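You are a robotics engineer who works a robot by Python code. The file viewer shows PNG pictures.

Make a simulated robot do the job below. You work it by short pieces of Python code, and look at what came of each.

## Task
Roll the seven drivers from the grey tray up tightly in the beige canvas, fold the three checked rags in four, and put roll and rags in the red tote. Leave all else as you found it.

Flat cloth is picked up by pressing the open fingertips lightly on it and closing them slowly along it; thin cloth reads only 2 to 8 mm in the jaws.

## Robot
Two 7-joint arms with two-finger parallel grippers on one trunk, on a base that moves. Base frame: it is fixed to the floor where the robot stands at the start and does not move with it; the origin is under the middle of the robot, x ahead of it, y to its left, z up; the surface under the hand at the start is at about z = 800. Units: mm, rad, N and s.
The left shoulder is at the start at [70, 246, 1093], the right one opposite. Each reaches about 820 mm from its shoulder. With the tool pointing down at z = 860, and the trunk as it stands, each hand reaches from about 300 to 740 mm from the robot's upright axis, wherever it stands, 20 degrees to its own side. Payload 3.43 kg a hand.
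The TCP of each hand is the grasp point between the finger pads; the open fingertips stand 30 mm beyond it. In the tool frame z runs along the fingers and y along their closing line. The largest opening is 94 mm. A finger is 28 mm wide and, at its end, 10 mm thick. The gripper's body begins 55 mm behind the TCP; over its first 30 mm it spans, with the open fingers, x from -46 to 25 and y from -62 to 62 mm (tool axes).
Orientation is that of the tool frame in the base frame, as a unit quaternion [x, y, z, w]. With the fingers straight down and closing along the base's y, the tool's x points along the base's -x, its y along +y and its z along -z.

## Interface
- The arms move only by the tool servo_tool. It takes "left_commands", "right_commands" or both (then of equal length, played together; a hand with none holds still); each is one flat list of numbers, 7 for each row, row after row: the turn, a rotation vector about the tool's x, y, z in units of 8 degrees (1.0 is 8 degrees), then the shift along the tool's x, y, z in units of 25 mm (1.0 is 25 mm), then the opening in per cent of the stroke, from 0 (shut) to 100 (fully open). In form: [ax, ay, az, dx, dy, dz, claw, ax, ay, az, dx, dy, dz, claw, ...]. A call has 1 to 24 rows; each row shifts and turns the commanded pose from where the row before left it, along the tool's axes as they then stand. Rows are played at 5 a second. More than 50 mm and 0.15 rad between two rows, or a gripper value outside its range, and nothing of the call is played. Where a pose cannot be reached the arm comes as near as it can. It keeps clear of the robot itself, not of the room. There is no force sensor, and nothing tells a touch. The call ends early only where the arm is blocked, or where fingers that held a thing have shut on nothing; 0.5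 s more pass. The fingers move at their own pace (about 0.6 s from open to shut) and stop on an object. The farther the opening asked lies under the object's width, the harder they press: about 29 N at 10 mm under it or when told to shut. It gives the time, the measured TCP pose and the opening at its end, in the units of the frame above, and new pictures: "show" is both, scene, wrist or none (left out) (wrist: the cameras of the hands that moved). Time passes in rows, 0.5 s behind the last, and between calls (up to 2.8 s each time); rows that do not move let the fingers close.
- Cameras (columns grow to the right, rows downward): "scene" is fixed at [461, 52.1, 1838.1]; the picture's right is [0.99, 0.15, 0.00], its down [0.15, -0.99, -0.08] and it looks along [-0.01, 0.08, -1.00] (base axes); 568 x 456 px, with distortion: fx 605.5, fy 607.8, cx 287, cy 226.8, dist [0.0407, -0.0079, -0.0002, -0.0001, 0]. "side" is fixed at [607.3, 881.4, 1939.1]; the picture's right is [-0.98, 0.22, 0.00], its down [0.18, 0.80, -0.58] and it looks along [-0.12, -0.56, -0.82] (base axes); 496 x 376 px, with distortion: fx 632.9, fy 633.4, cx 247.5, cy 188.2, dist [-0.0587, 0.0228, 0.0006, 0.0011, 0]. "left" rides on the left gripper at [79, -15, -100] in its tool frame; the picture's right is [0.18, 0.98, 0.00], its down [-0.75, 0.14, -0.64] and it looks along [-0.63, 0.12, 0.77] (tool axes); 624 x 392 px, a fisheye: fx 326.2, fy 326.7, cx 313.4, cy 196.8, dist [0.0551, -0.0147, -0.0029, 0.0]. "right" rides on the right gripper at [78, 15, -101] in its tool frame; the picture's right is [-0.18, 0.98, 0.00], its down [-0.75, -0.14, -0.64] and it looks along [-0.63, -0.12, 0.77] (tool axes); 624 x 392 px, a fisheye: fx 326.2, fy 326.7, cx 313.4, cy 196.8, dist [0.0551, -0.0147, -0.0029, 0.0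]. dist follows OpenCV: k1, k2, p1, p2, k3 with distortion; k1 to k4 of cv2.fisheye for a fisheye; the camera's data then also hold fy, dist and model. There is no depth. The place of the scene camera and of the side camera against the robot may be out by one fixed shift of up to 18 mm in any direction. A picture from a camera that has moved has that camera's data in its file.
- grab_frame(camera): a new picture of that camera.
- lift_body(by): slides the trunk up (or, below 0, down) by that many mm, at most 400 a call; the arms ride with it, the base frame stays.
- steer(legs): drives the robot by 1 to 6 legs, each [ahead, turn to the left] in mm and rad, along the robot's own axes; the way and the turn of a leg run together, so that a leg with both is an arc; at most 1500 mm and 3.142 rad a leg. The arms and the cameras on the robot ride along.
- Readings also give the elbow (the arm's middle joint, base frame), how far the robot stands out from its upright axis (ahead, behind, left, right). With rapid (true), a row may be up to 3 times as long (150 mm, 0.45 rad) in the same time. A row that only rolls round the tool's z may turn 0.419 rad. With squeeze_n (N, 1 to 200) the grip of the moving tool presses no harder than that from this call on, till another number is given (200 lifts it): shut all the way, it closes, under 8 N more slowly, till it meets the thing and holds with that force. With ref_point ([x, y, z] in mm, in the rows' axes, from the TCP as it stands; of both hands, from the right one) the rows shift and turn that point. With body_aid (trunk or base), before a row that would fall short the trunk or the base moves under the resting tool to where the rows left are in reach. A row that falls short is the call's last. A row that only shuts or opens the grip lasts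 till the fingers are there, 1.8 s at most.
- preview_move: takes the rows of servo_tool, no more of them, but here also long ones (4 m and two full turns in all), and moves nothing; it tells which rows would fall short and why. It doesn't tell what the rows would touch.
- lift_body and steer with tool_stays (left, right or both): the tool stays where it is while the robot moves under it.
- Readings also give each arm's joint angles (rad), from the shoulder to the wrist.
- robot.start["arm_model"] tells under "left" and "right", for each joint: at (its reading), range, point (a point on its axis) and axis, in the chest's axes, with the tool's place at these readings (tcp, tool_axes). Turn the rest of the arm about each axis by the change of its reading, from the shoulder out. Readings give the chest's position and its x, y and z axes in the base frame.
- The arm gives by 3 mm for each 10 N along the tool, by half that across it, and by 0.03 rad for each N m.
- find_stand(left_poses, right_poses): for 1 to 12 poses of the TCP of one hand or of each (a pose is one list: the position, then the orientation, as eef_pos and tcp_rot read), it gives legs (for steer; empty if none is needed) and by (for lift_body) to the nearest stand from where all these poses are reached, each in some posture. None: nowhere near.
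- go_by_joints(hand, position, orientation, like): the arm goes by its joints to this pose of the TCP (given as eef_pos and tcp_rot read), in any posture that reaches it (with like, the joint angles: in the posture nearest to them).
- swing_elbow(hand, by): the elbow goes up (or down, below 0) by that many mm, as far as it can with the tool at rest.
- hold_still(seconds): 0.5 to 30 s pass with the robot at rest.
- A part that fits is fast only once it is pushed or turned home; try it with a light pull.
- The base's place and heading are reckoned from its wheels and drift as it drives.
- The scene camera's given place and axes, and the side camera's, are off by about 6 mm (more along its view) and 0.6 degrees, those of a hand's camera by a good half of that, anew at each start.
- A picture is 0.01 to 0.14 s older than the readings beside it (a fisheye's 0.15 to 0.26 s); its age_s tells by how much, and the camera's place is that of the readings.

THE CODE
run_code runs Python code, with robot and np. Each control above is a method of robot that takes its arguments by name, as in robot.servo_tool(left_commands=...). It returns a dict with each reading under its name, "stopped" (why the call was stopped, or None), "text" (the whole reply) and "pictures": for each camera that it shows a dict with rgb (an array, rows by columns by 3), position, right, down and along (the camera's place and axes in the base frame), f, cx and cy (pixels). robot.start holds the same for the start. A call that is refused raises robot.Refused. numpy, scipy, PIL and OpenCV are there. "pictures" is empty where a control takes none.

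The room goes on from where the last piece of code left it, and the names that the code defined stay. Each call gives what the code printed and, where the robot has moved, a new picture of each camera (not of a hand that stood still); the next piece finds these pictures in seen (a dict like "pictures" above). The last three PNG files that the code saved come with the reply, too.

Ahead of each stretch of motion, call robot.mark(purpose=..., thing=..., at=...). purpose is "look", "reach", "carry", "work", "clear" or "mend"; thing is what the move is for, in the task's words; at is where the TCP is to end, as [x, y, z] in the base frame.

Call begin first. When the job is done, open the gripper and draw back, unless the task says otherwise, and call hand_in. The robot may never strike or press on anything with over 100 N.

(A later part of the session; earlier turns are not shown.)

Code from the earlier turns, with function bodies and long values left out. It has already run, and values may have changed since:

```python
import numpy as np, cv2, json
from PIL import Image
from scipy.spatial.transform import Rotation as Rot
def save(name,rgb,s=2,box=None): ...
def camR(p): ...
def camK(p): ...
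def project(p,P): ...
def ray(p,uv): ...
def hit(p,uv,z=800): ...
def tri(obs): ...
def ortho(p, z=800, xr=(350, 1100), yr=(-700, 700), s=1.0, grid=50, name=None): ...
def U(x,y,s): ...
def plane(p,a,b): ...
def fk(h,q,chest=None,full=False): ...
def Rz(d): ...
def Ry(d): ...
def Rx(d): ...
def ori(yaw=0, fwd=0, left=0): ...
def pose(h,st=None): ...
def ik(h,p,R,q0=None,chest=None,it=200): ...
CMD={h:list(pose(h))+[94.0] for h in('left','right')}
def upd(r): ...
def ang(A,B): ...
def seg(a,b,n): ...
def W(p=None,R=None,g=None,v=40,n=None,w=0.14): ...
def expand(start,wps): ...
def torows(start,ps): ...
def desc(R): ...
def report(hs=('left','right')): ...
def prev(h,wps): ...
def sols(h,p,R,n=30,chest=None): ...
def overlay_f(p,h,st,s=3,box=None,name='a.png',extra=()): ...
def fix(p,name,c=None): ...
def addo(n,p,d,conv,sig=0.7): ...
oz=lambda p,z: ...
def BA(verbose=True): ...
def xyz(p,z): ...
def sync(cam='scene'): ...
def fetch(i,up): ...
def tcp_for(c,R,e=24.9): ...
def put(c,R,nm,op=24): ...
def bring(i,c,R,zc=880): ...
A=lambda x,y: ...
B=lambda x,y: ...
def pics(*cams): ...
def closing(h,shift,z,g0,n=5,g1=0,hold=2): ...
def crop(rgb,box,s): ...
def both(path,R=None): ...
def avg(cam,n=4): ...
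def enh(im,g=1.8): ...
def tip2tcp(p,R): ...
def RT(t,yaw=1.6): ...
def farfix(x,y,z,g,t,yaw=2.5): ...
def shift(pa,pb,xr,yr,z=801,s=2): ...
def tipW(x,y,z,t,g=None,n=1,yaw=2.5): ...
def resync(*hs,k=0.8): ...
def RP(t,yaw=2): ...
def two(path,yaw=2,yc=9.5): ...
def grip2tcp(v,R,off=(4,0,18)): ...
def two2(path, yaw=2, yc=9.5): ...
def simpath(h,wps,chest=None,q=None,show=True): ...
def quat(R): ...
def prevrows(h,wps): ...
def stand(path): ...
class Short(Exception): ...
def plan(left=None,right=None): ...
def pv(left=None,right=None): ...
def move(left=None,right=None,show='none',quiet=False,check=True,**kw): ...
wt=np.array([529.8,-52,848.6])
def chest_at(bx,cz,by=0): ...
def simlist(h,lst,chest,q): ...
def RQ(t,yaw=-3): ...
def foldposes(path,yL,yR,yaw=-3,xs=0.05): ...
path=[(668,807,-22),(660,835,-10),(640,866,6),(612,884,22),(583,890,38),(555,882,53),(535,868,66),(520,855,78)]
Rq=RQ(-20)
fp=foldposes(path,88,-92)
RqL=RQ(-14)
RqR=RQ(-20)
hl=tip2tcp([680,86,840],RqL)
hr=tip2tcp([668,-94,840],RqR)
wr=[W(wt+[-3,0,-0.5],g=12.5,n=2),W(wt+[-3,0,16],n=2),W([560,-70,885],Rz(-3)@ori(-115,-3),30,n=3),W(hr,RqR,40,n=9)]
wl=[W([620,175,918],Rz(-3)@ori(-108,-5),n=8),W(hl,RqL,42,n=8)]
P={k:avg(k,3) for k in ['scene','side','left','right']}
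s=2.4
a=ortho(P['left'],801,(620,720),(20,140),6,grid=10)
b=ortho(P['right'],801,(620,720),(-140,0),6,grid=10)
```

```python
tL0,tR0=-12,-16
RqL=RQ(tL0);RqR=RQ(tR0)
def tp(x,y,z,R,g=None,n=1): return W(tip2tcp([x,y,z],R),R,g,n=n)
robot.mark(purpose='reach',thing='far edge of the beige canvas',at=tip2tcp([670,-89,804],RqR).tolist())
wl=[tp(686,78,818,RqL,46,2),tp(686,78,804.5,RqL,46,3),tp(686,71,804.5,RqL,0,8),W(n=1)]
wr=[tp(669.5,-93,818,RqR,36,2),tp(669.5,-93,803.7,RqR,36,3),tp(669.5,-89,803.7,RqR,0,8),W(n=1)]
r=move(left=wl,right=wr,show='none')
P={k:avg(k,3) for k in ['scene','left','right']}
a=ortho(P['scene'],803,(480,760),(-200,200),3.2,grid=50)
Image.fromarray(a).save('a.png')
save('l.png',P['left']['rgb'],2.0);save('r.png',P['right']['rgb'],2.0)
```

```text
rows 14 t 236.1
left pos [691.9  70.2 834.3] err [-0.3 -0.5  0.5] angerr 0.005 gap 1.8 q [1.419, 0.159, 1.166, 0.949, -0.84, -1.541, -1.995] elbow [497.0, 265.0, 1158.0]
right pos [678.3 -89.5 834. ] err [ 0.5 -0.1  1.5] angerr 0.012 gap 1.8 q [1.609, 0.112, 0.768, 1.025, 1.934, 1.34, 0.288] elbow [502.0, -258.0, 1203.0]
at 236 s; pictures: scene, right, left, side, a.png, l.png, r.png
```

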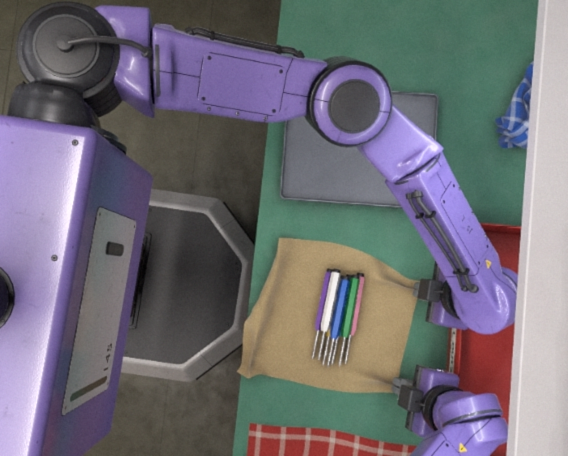

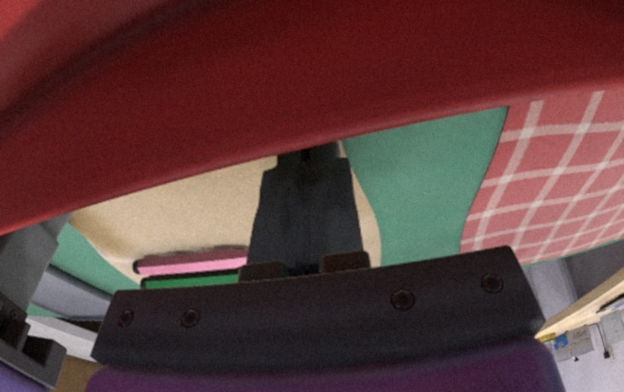

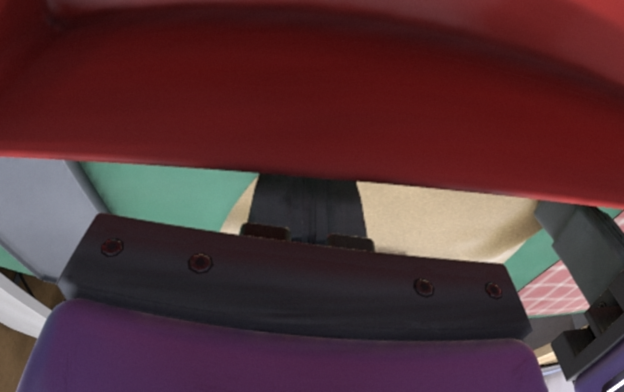

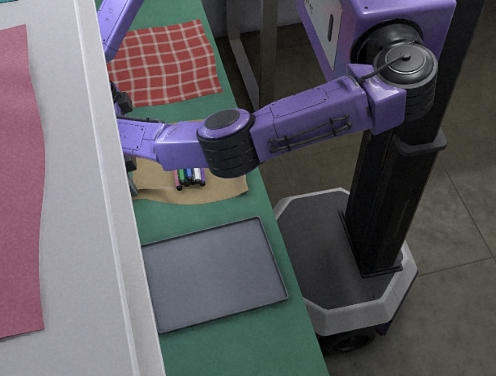

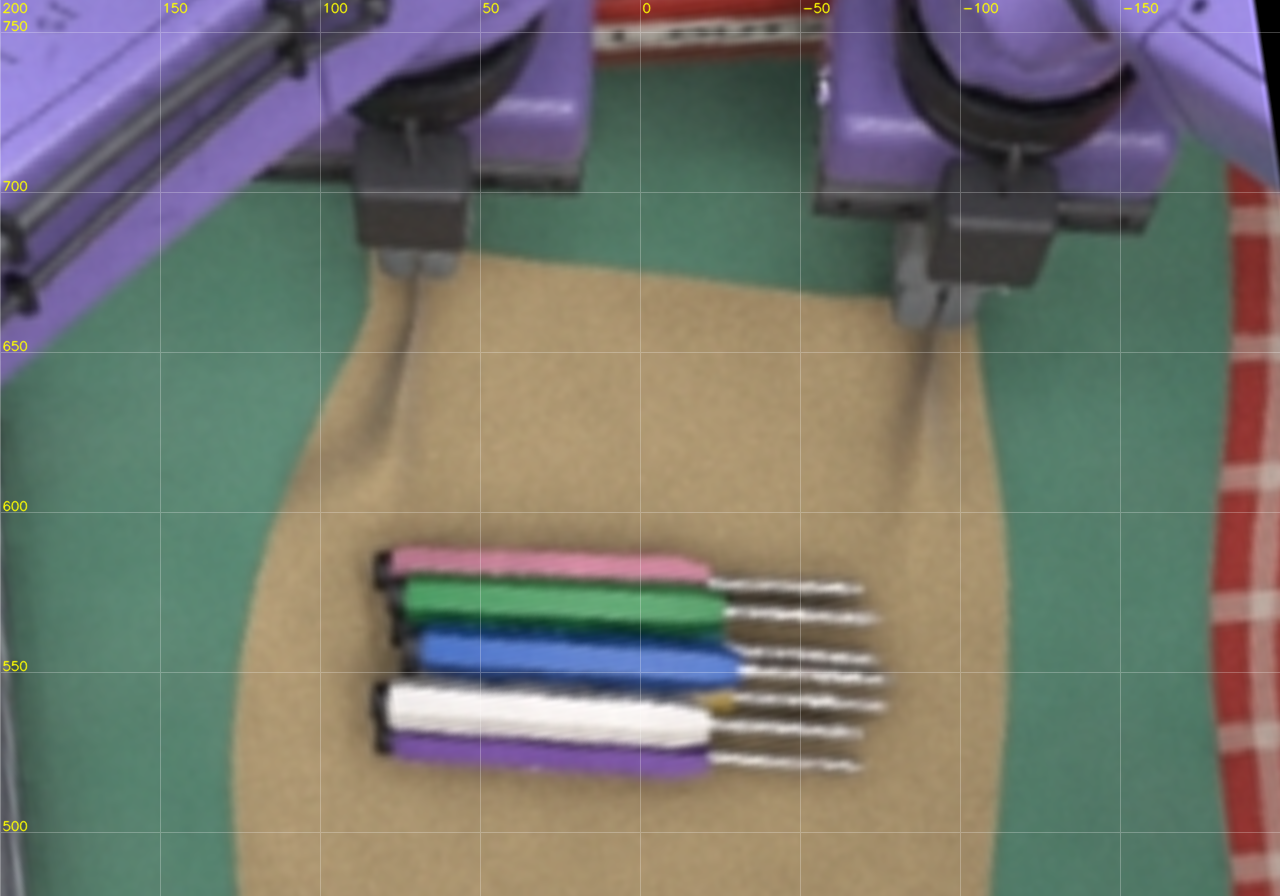

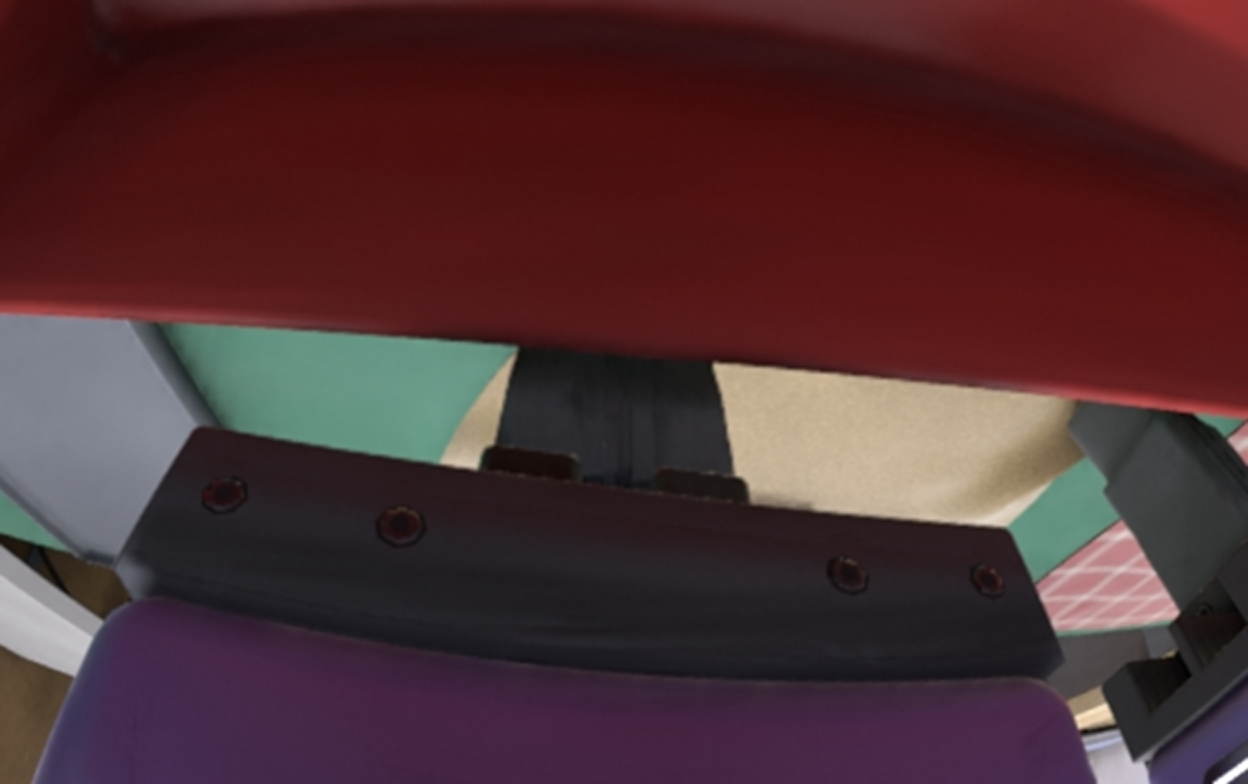

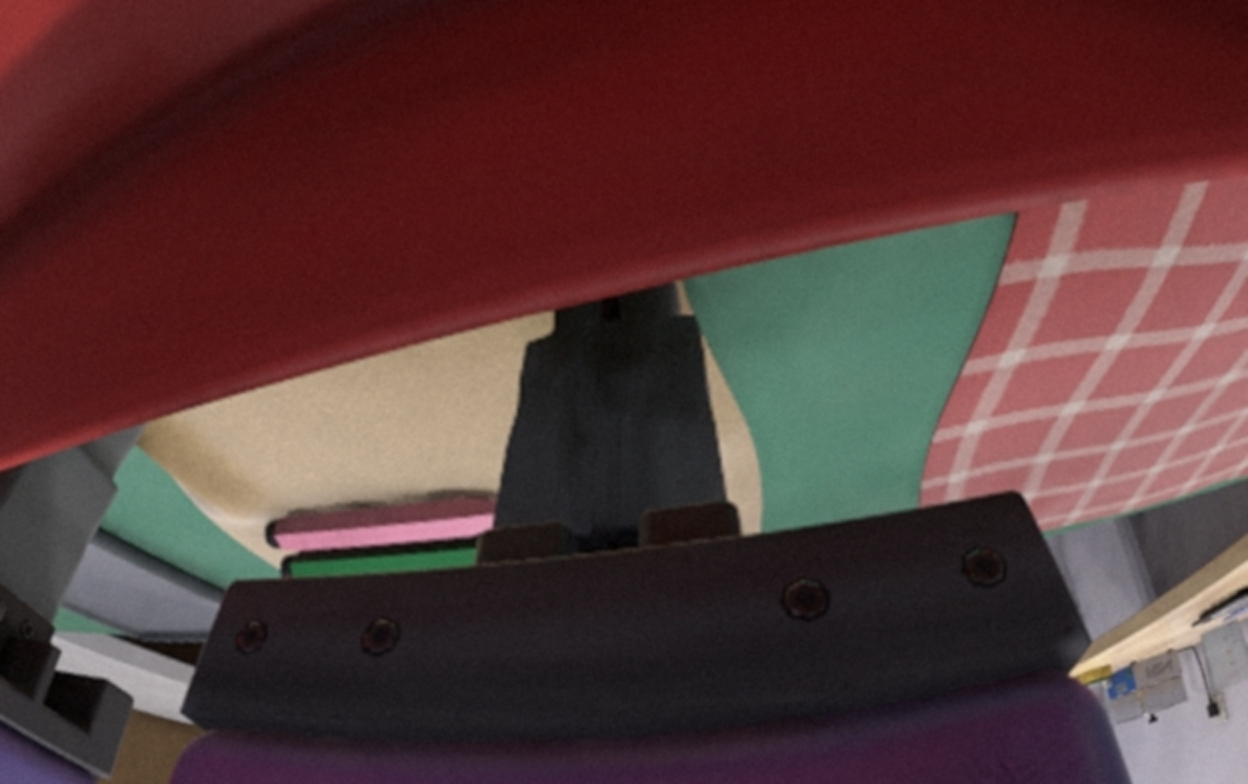

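```python
def hullpath(circ,r,phis,x0):
    # string wrapped anticlockwise (x right, z up) from the bottom of the first circle; returns tangent point and wrapped length
    out=[];circ=[np.array(c,float) for c in circ]
    angs=[np.degrees(np.arctan2(*(b-a)[::-1]))%360 for a,b in zip(circ[:-1],circ[1:])]
    for ph in phis:
        i=sum(ph>a for a in angs);w=r*np.radians(ph)+sum(np.linalg.norm(circ[k+1]-circ[k]) for k in range(i))
        T=circ[i]+r*np.array([np.sin(np.radians(ph)),-np.cos(np.radians(ph))])
        out.append((T+[x0,0],w))
    return out
circ=[(577.5,810),(569,822),(552,823.5),(535,823),(525,810)]
phis=[12,25,40,55,70,85,100,115,130,145,160,172,178]
dts= [12,25,38,51,63,73,80,85,88,90,91,92,92]
slack=[3,5,5,5,5,5,5,5,5,4,2,-4,-12]
def innerpath(L,t0,x0,y0,y1,sgn,tmax=78):
    wps=[]
    for k,((T,w),ph,dt,sl) in enumerate(zip(hullpath(circ,9.5,phis,x0),phis,dts,slack)):
        s=20;u=lambda a:np.array([np.cos(np.radians(a)),np.sin(np.radians(a))])
        t=min(t0+dt,tmax)
        G=T+(L-s-sl-w)*u(ph)+s*u(t-t0)+3*u(t-t0+90)
        f=(k+1)/len(phis)
        R=RQ(t)@Rot.from_rotvec([np.radians(sgn*3*min(1,f*4)),0,0]).as_matrix()
        wps.append((np.array([G[0],y0+(y1-y0)*min(1,f*1.5),G[1]]),R,t))
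    return wps
IL=innerpath(105,tL0,3.5,70.5,74,1);IR=innerpath(95,tR0,-3,-89,-83,-1)
for a,b in zip(IL,IR): print(np.round(a[0]),a[2],np.round(a[1][:,2],2),np.round(b[0]),b[2],np.round(b[1][:,2],2))
```

```text
[680.  71. 824.] 0 [ 0.    0.02 -1.  ] [664. -88. 822.] -4 [-0.07 -0.01 -1.  ]
[671.  71. 845.] 13 [ 0.23  0.02 -0.97] [655. -88. 840.] 9 [ 0.15 -0.04 -0.99]
[657.  72. 865.] 26 [ 0.44  0.03 -0.9 ] [643. -87. 858.] 22 [ 0.37 -0.07 -0.93]
[640.  72. 880.] 39 [ 0.63  0.02 -0.78] [627. -86. 872.] 35 [ 0.57 -0.08 -0.82]
[620.  73. 890.] 51 [ 0.78  0.01 -0.63] [610. -86. 881.] 47 [ 0.73 -0.09 -0.68]
[599.  73. 895.] 61 [ 0.87  0.01 -0.48] [592. -85. 885.] 57 [ 0.83 -0.1  -0.54]
[580.  73. 894.] 68 [ 0.93  0.   -0.37] [575. -84. 884.] 64 [ 0.89 -0.1  -0.44]
[563.  74. 889.] 73 [ 0.96  0.   -0.29] [560. -83. 880.] 69 [ 0.93 -0.1  -0.36]
[549.  74. 882.] 76 [ 0.97  0.   -0.24] [549. -83. 874.] 72 [ 0.95 -0.1  -0.31]
[540.  74. 874.] 78 [ 0.98  0.   -0.21] [542. -83. 868.] 74 [ 0.96 -0.1  -0.28]
[534.  74. 865.] 78 [ 0.98  0.   -0.21] [536. -83. 862.] 75 [ 0.96 -0.1  -0.26]
[525.  74. 858.] 78 [ 0.98  0.   -0.21] [528. -83. 856.] 76 [ 0.96 -0.1  -0.24]
[517.  74. 854.] 78 [ 0.98  0.   -0.21] [520. -83. 854.] 76 [ 0.96 -0.1  -0.24]
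at 236 s; pictures: none, as the robot has not moved
```

```python
IL=innerpath(105,tL0,3.5,70.5,74,-1);IR=innerpath(95,tR0,-3,-89,-83,1)
def mk(I,a,b,n=2): return [W(tip2tcp(p,R),R,0,n=n) for p,R,t in I[a:b]]
print(pv(mk(IL,0,13),mk(IR,0,13)))
robot.mark(purpose='work',thing='far flap of the canvas, rolled over the drivers',at=tip2tcp(IR[-1][0],IR[-1][1]).tolist())
r=move(left=mk(IL,0,8),right=mk(IR,0,8),show='none')
def look4(xr=(380,760),yr=(-200,200),s=2.2,z=803,cams=('left','right'),k=2.0):
    global P
    P={c:avg(c,3) for c in ('scene','side')+tuple(cams)}
    Image.fromarray(np.hstack([ortho(P['scene'],z,xr,yr,s,grid=50),ortho(P['side'],z,xr,yr,s,grid=50)])).save('a.png')
    for c in cams: save(c[0]+'.png',P[c]['rgb'],k)
look4()
```

```text
every row is in reach
rows 16 t 240.0
left pos [533.4  76.7 898.8] err [-0.7 -0.1  0.6] angerr 0.003 gap 1.8 q [1.375, 0.429, 0.761, 2.229, -2.67, -2.201, -0.143] elbow [474.0, 348.0, 1139.0]
right pos [532.7 -82.6 892. ] err [0.4 1.  0.9] angerr 0.008 gap 1.8 q [1.887, -0.363, 0.436, 2.217, -0.126, 2.021, 2.384] elbow [473.0, -131.0, 1270.0]
at 240 s; pictures: scene, right, left, side, a.png, l.png, r.png
```

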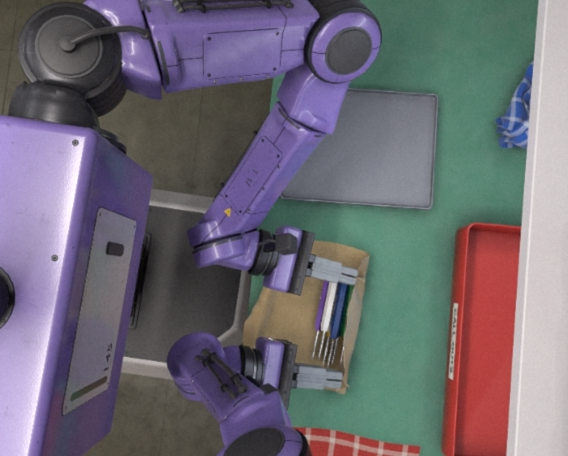

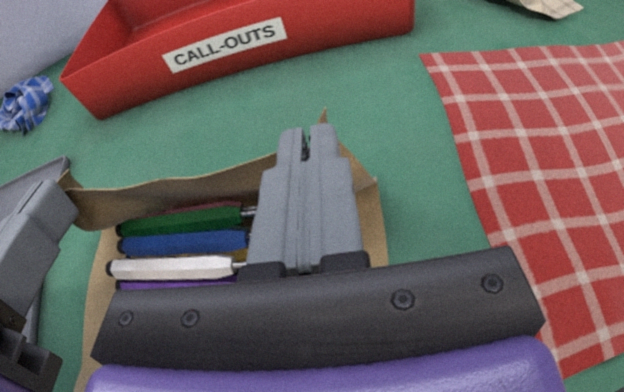

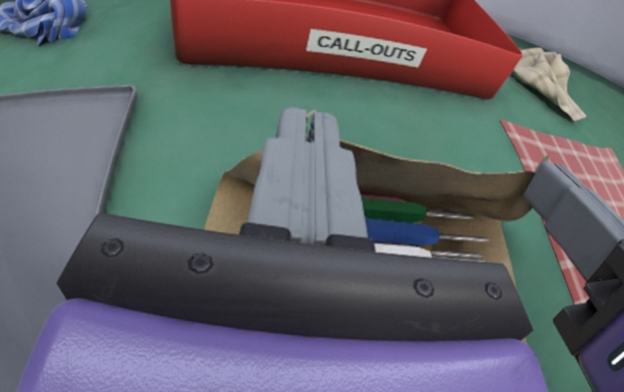

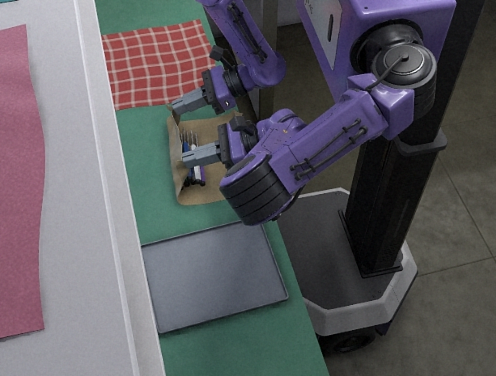

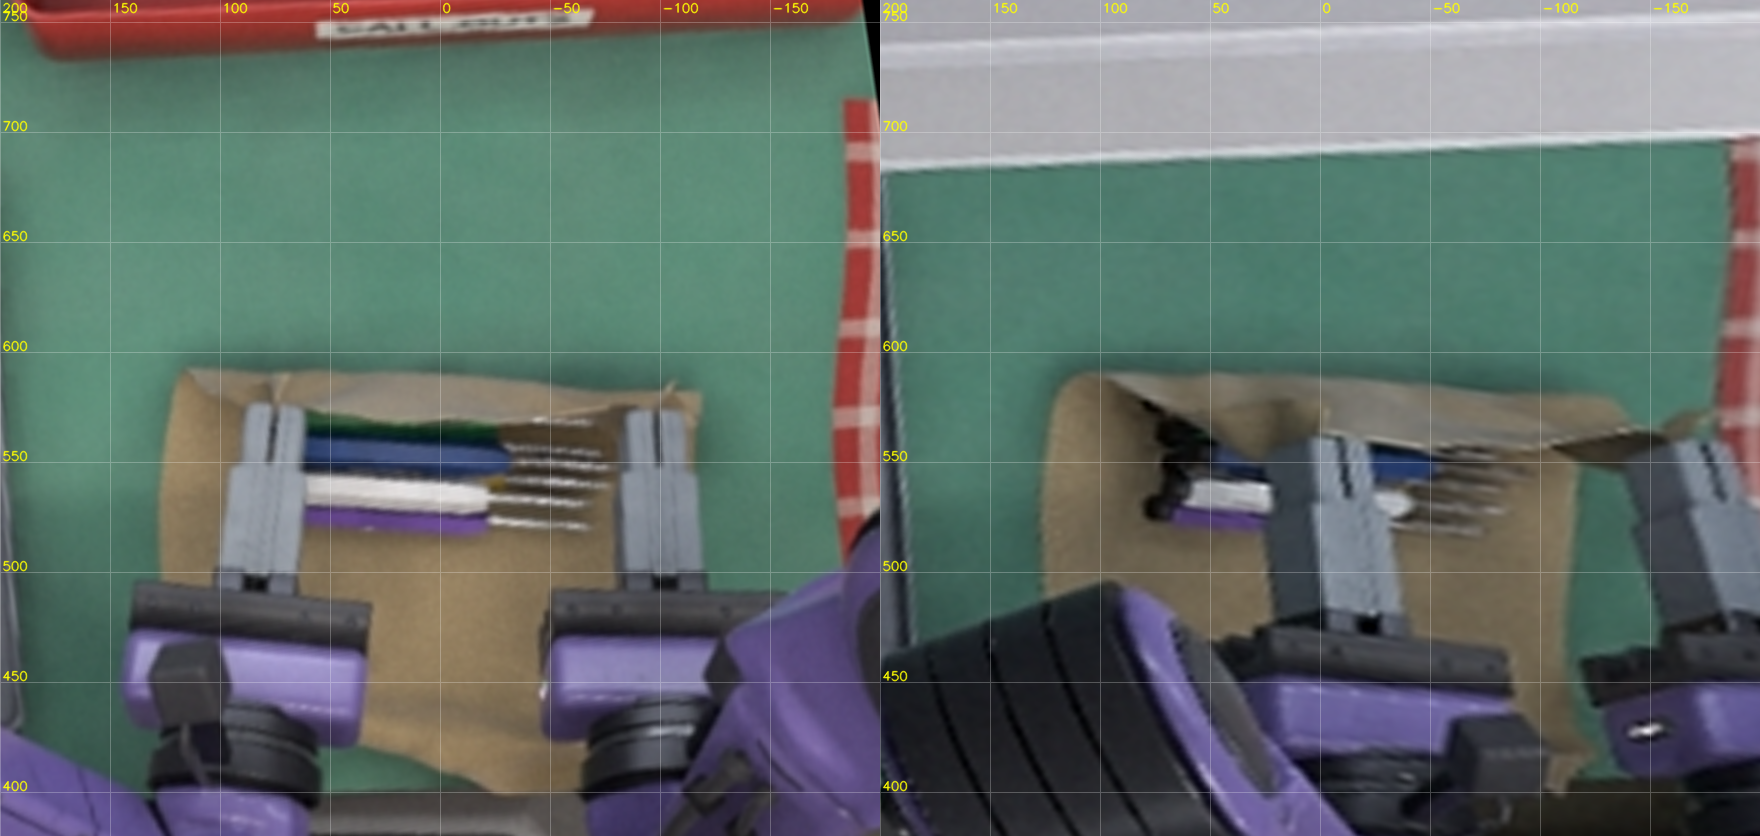

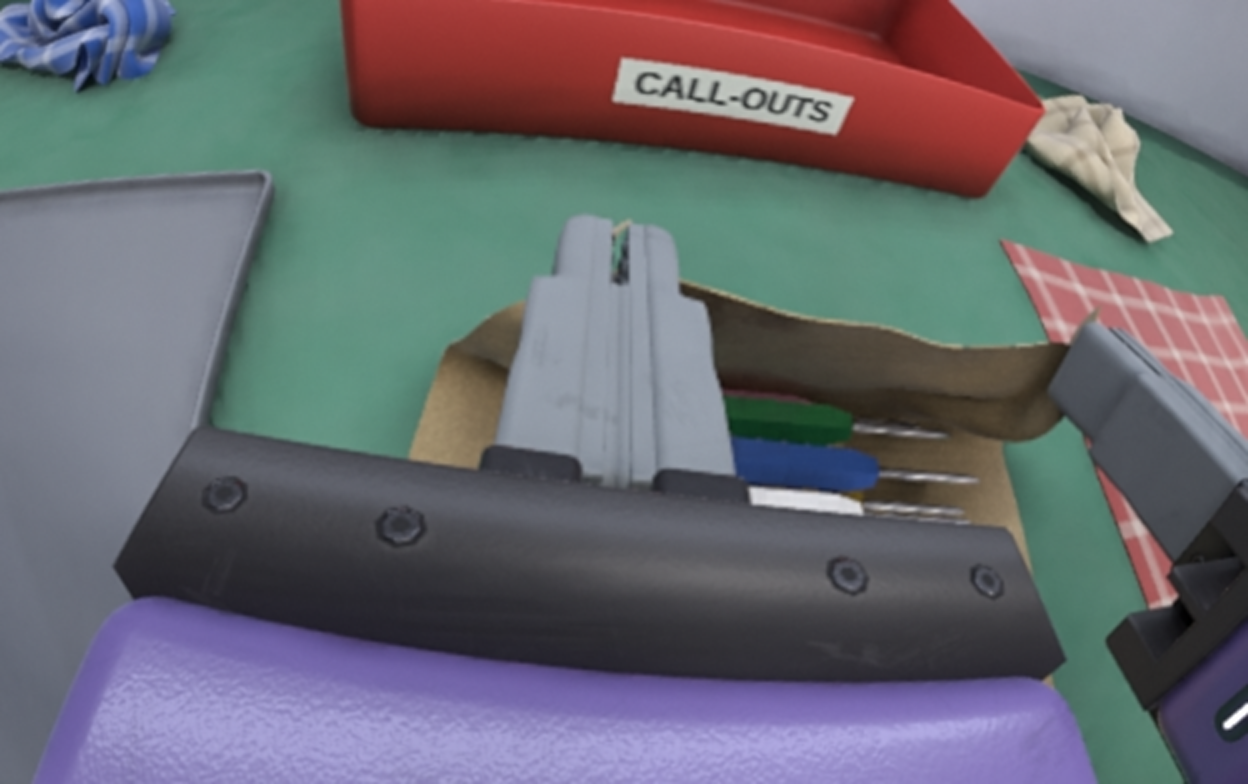

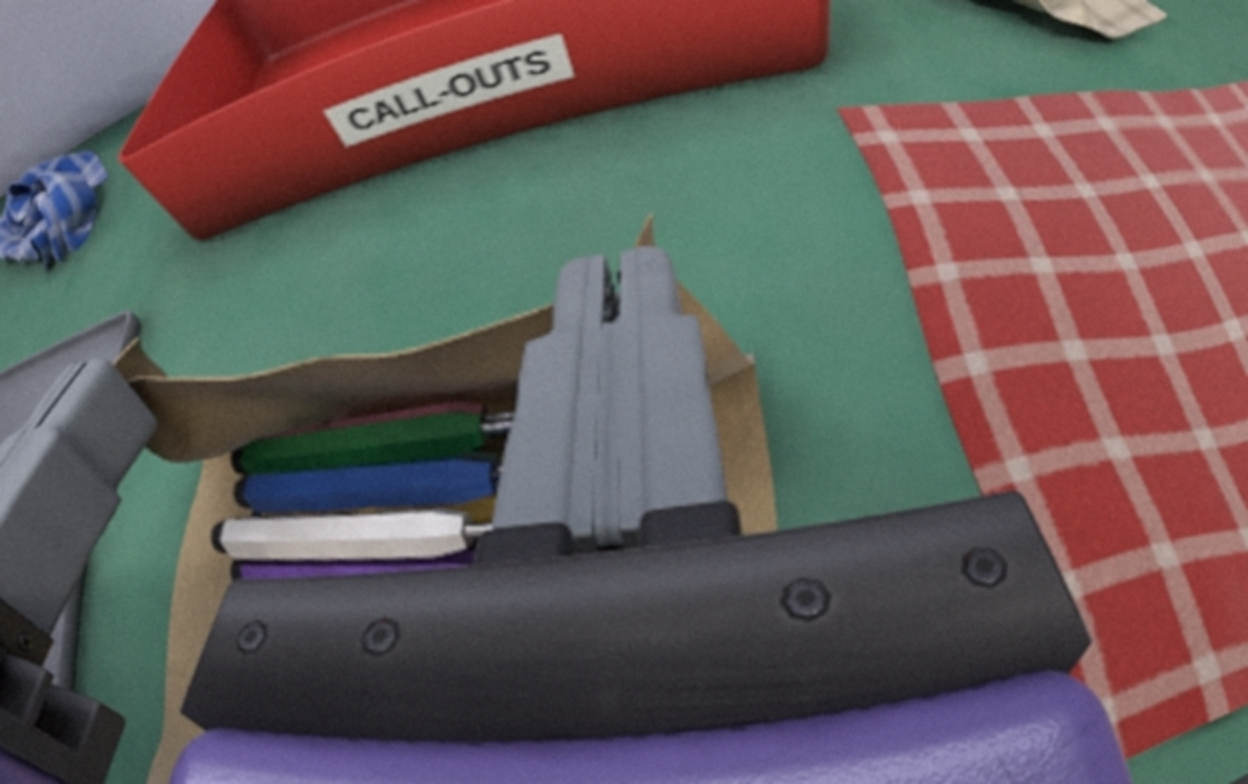

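```python
r=move(left=mk(IL,8,13,1)+[W(n=1)],right=mk(IR,8,13,1)+[W(n=1)],show='none')
look4()
```

```text
rows 6 t 243.7
left pos [487.7  77.2 861.7] err [-0.3  0.1  1.2] angerr 0.005 gap 1.8 q [1.21, 0.318, 0.667, 2.126, -2.588, -2.529, 0.14] elbow [466.0, 320.0, 1092.0]
right pos [491.4 -82.6 861.1] err [0.6 0.4 0.1] angerr 0.007 gap 1.8 q [0.85, 0.569, 1.04, 2.114, -1.545, 2.278, 1.143] elbow [396.0, -381.0, 1032.0]
at 244 s; pictures: scene, right, left, side, a.png, l.png, r.png
```

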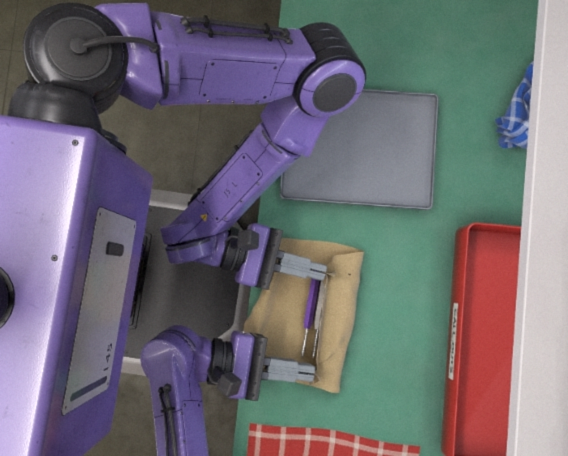

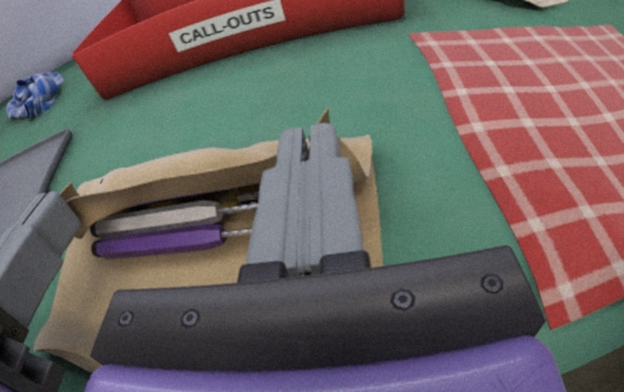

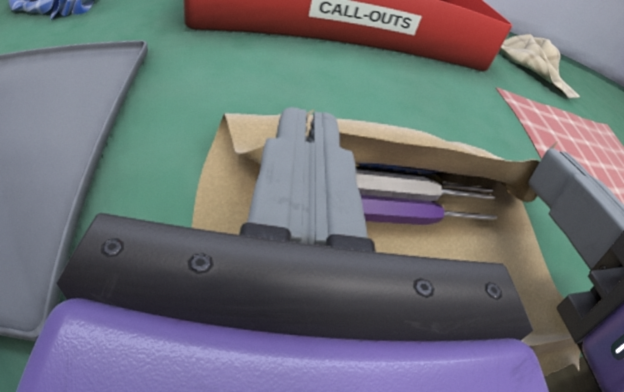

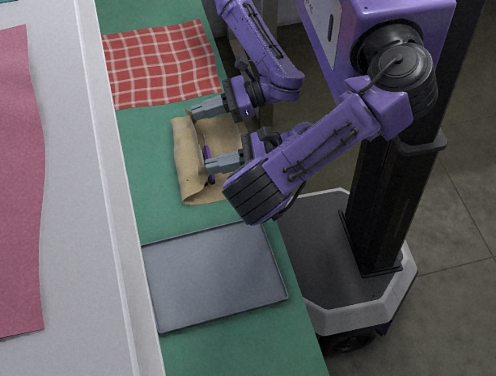

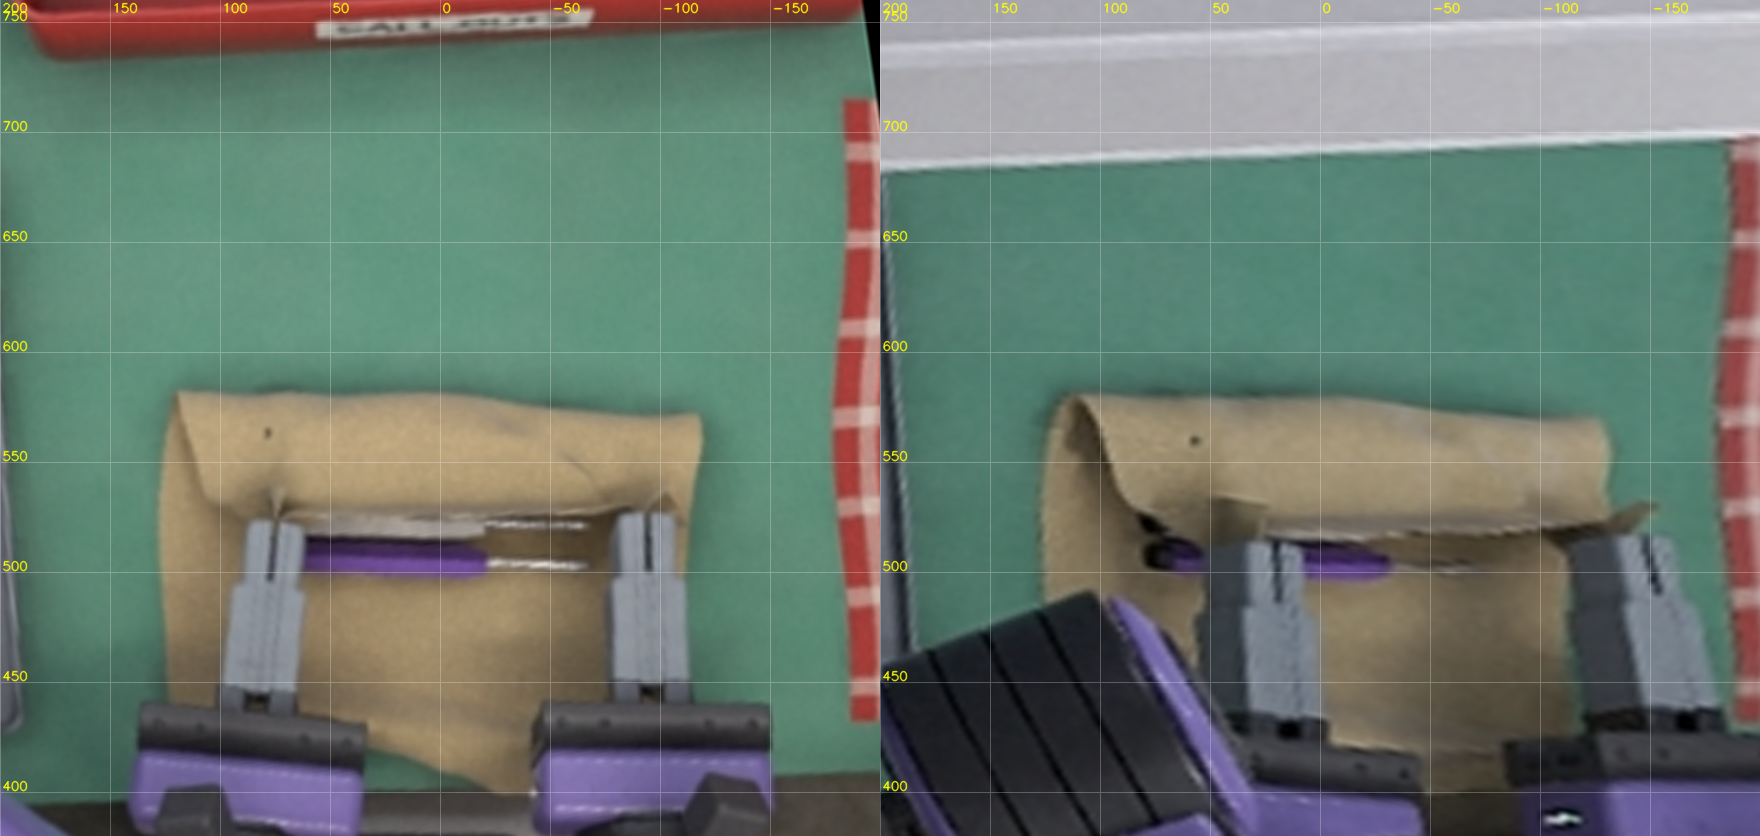

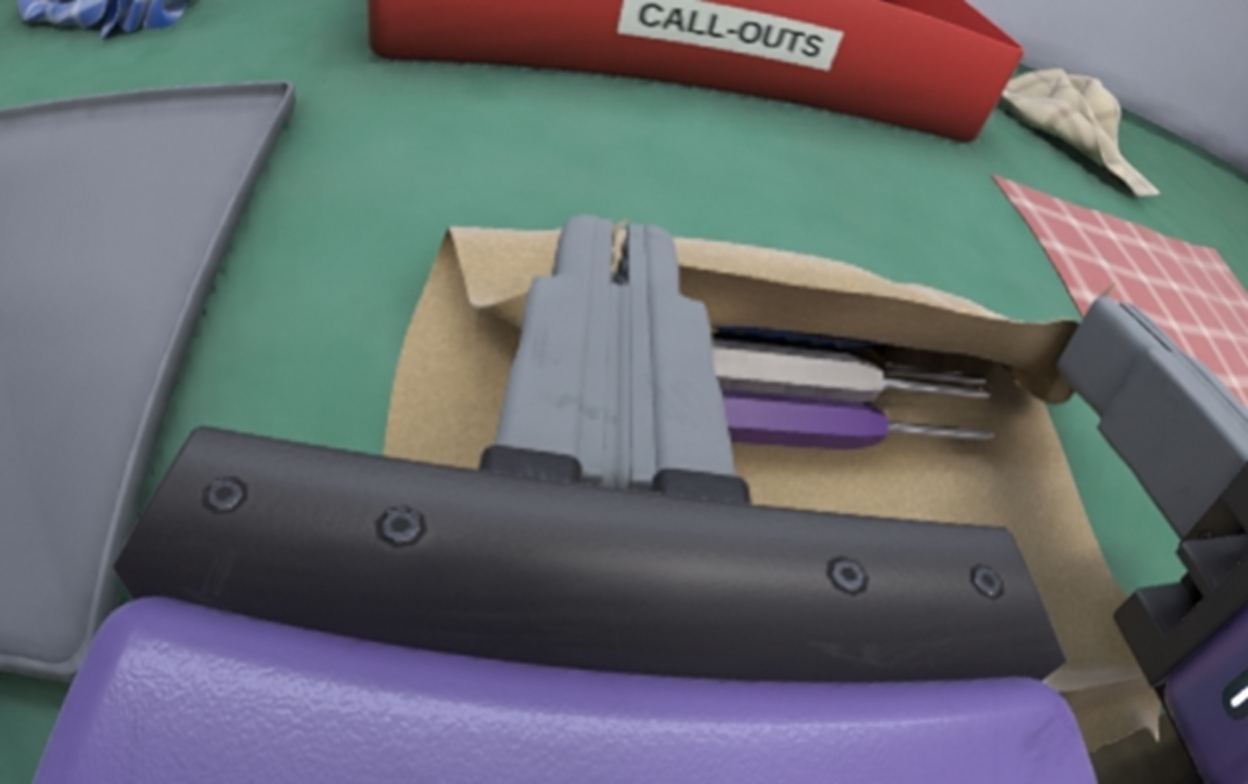

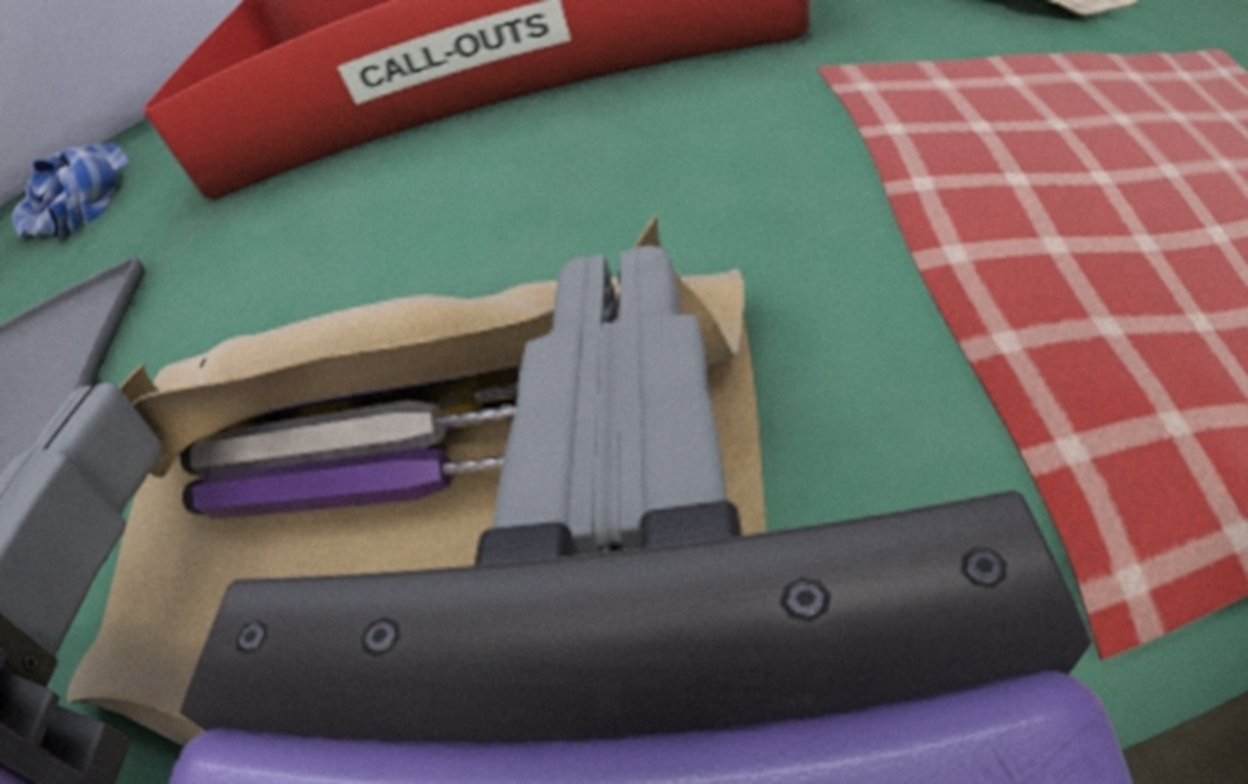

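```python
k=2.0
print('purple handle end',tri([(P['left'],(886/k,428/k)),(P['right'],(446/k,468/k))]))
print('white handle end',tri([(P['left'],(884/k,383/k)),(P['right'],(441/k,421/k))]))
save('l.png',enh(P['left']['rgb'],1.5),7,(340,120,560,240));save('r.png',enh(P['right']['rgb'],1.5),7,(60,140,290,270))
```

```text
purple handle end (array([508.09497431, -21.29457345, 813.53696347]), [0.4, 0.4])
white handle end (array([520.52706433, -21.0914    , 819.91075248]), [0.1, 0.1])
at 244 s; pictures: l.png, r.png
```

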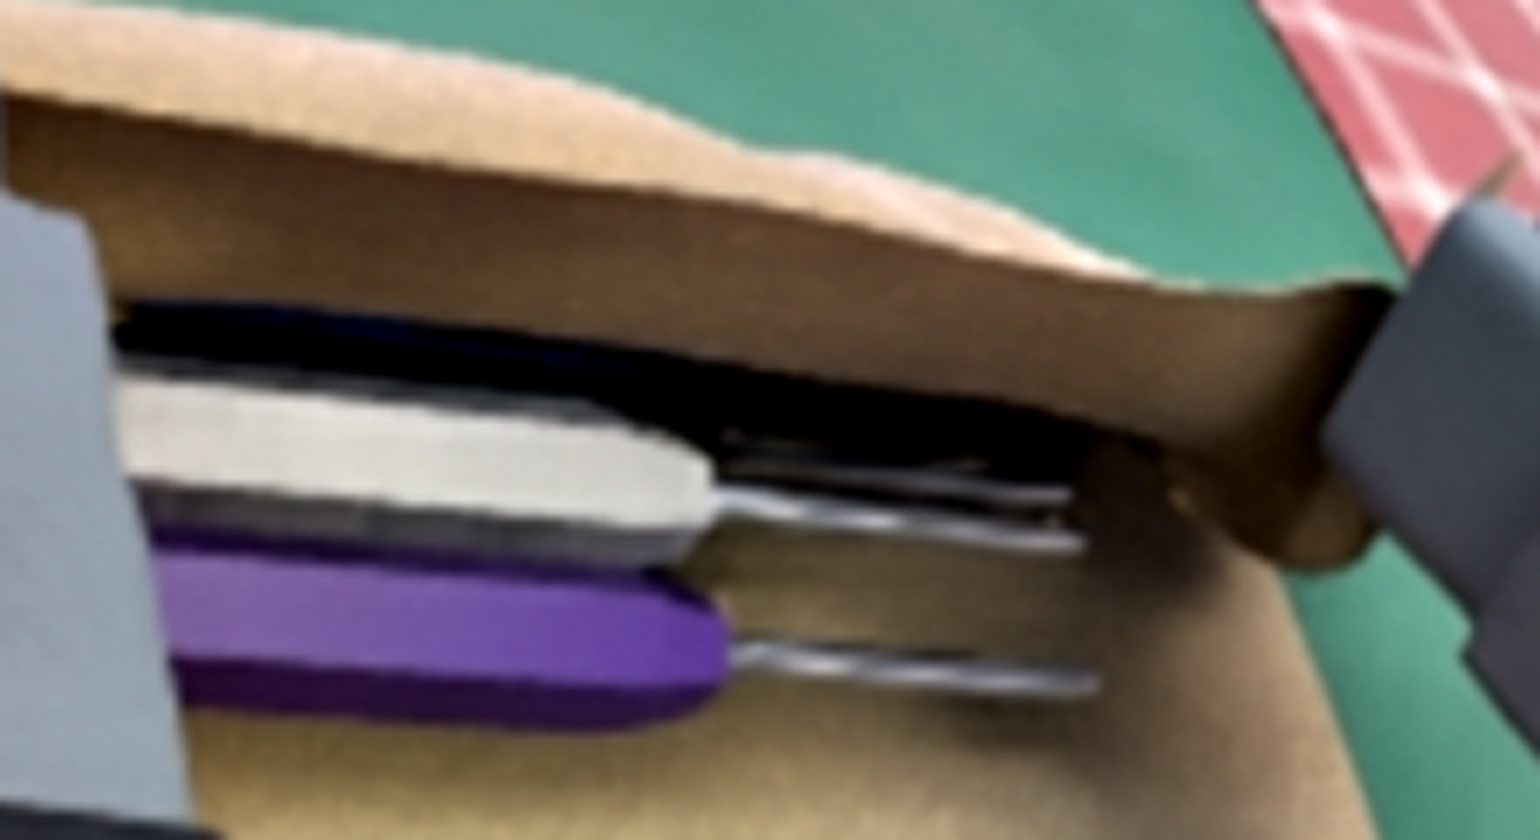

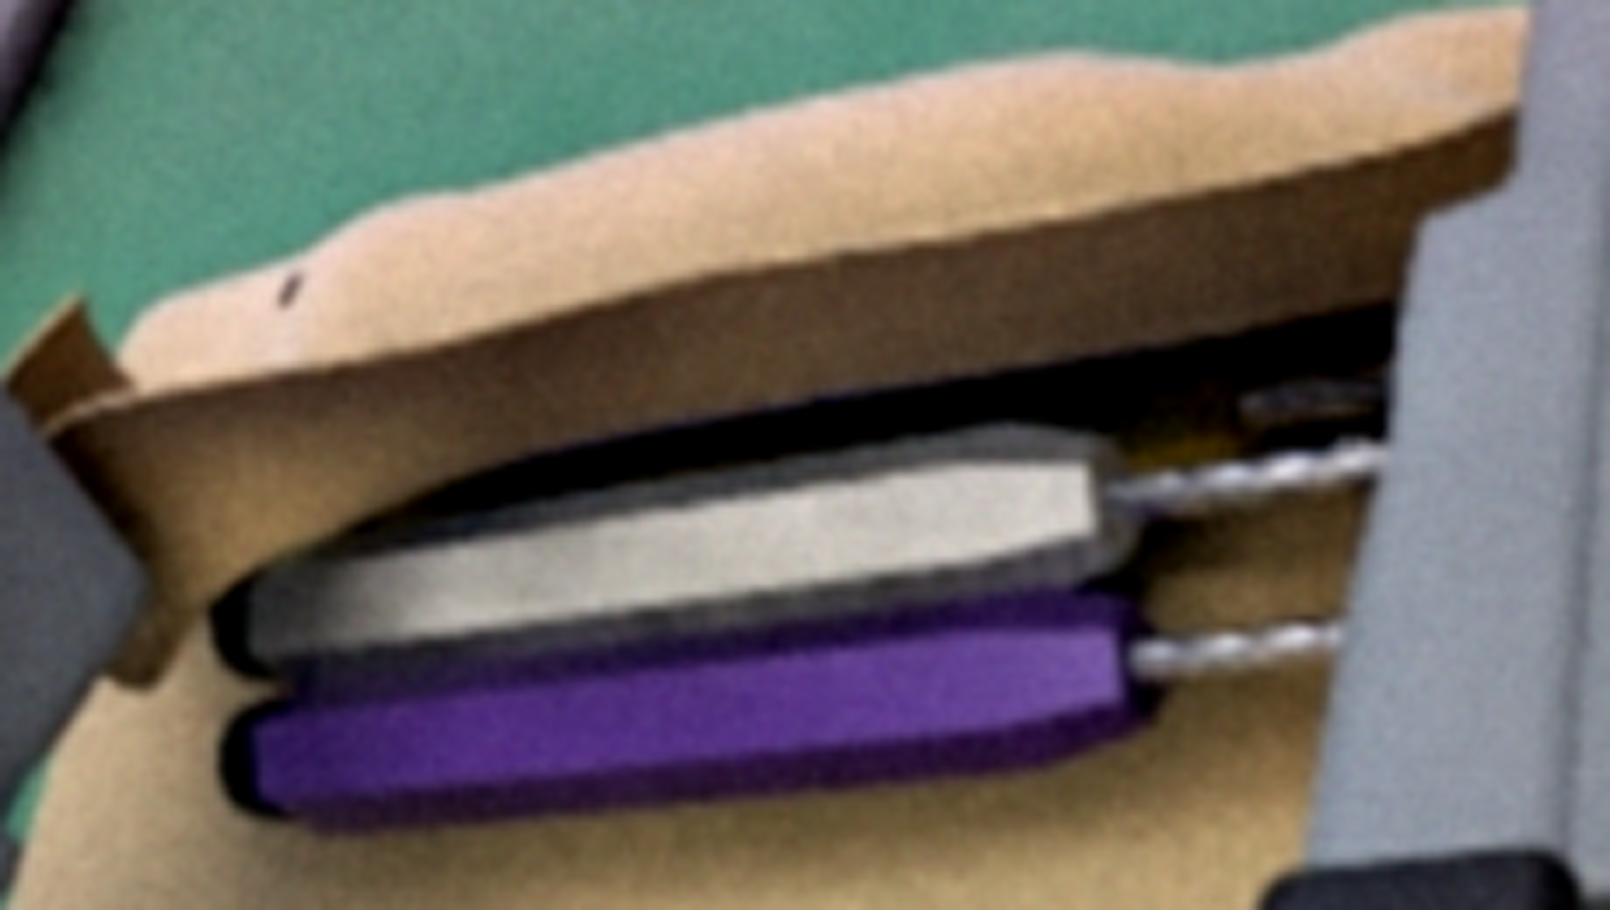

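```python
pL,RL_,_=CMD['left'];pR,RR_,_=CMD['right']
robot.mark(purpose='clear',thing='far flap of the canvas',at=(pR+[-30,-10,6]).tolist())
r=move(left=[W(pL+[0,0,-4],n=1),W(pL+[-1,4,-6],g=22,n=2),W(pL+[-26,6,2],n=3)],
       right=[W(pR+[0,0,-4],n=1),W(pR+[-1,-4,-6],g=22,n=2),W(pR+[-26,-6,2],n=3)],show='none')
look4()
```

```text
rows 6 t 245.6
left pos [461.8  82.9 863.8] err [-0.2 -0.2  1.3] angerr 0.004 gap 21.6 q [1.133, 0.361, 0.677, 2.164, -2.602, -2.634, 0.161] elbow [453.0, 332.0, 1074.0]
right pos [465.8 -87.8 863.5] err [1.  1.2 0.5] angerr 0.007 gap 22.2 q [0.794, 0.59, 1.028, 2.154, -1.665, 2.347, 1.07] elbow [383.0, -386.0, 1023.0]
at 246 s; pictures: scene, right, left, side, a.png, l.png, r.png
```

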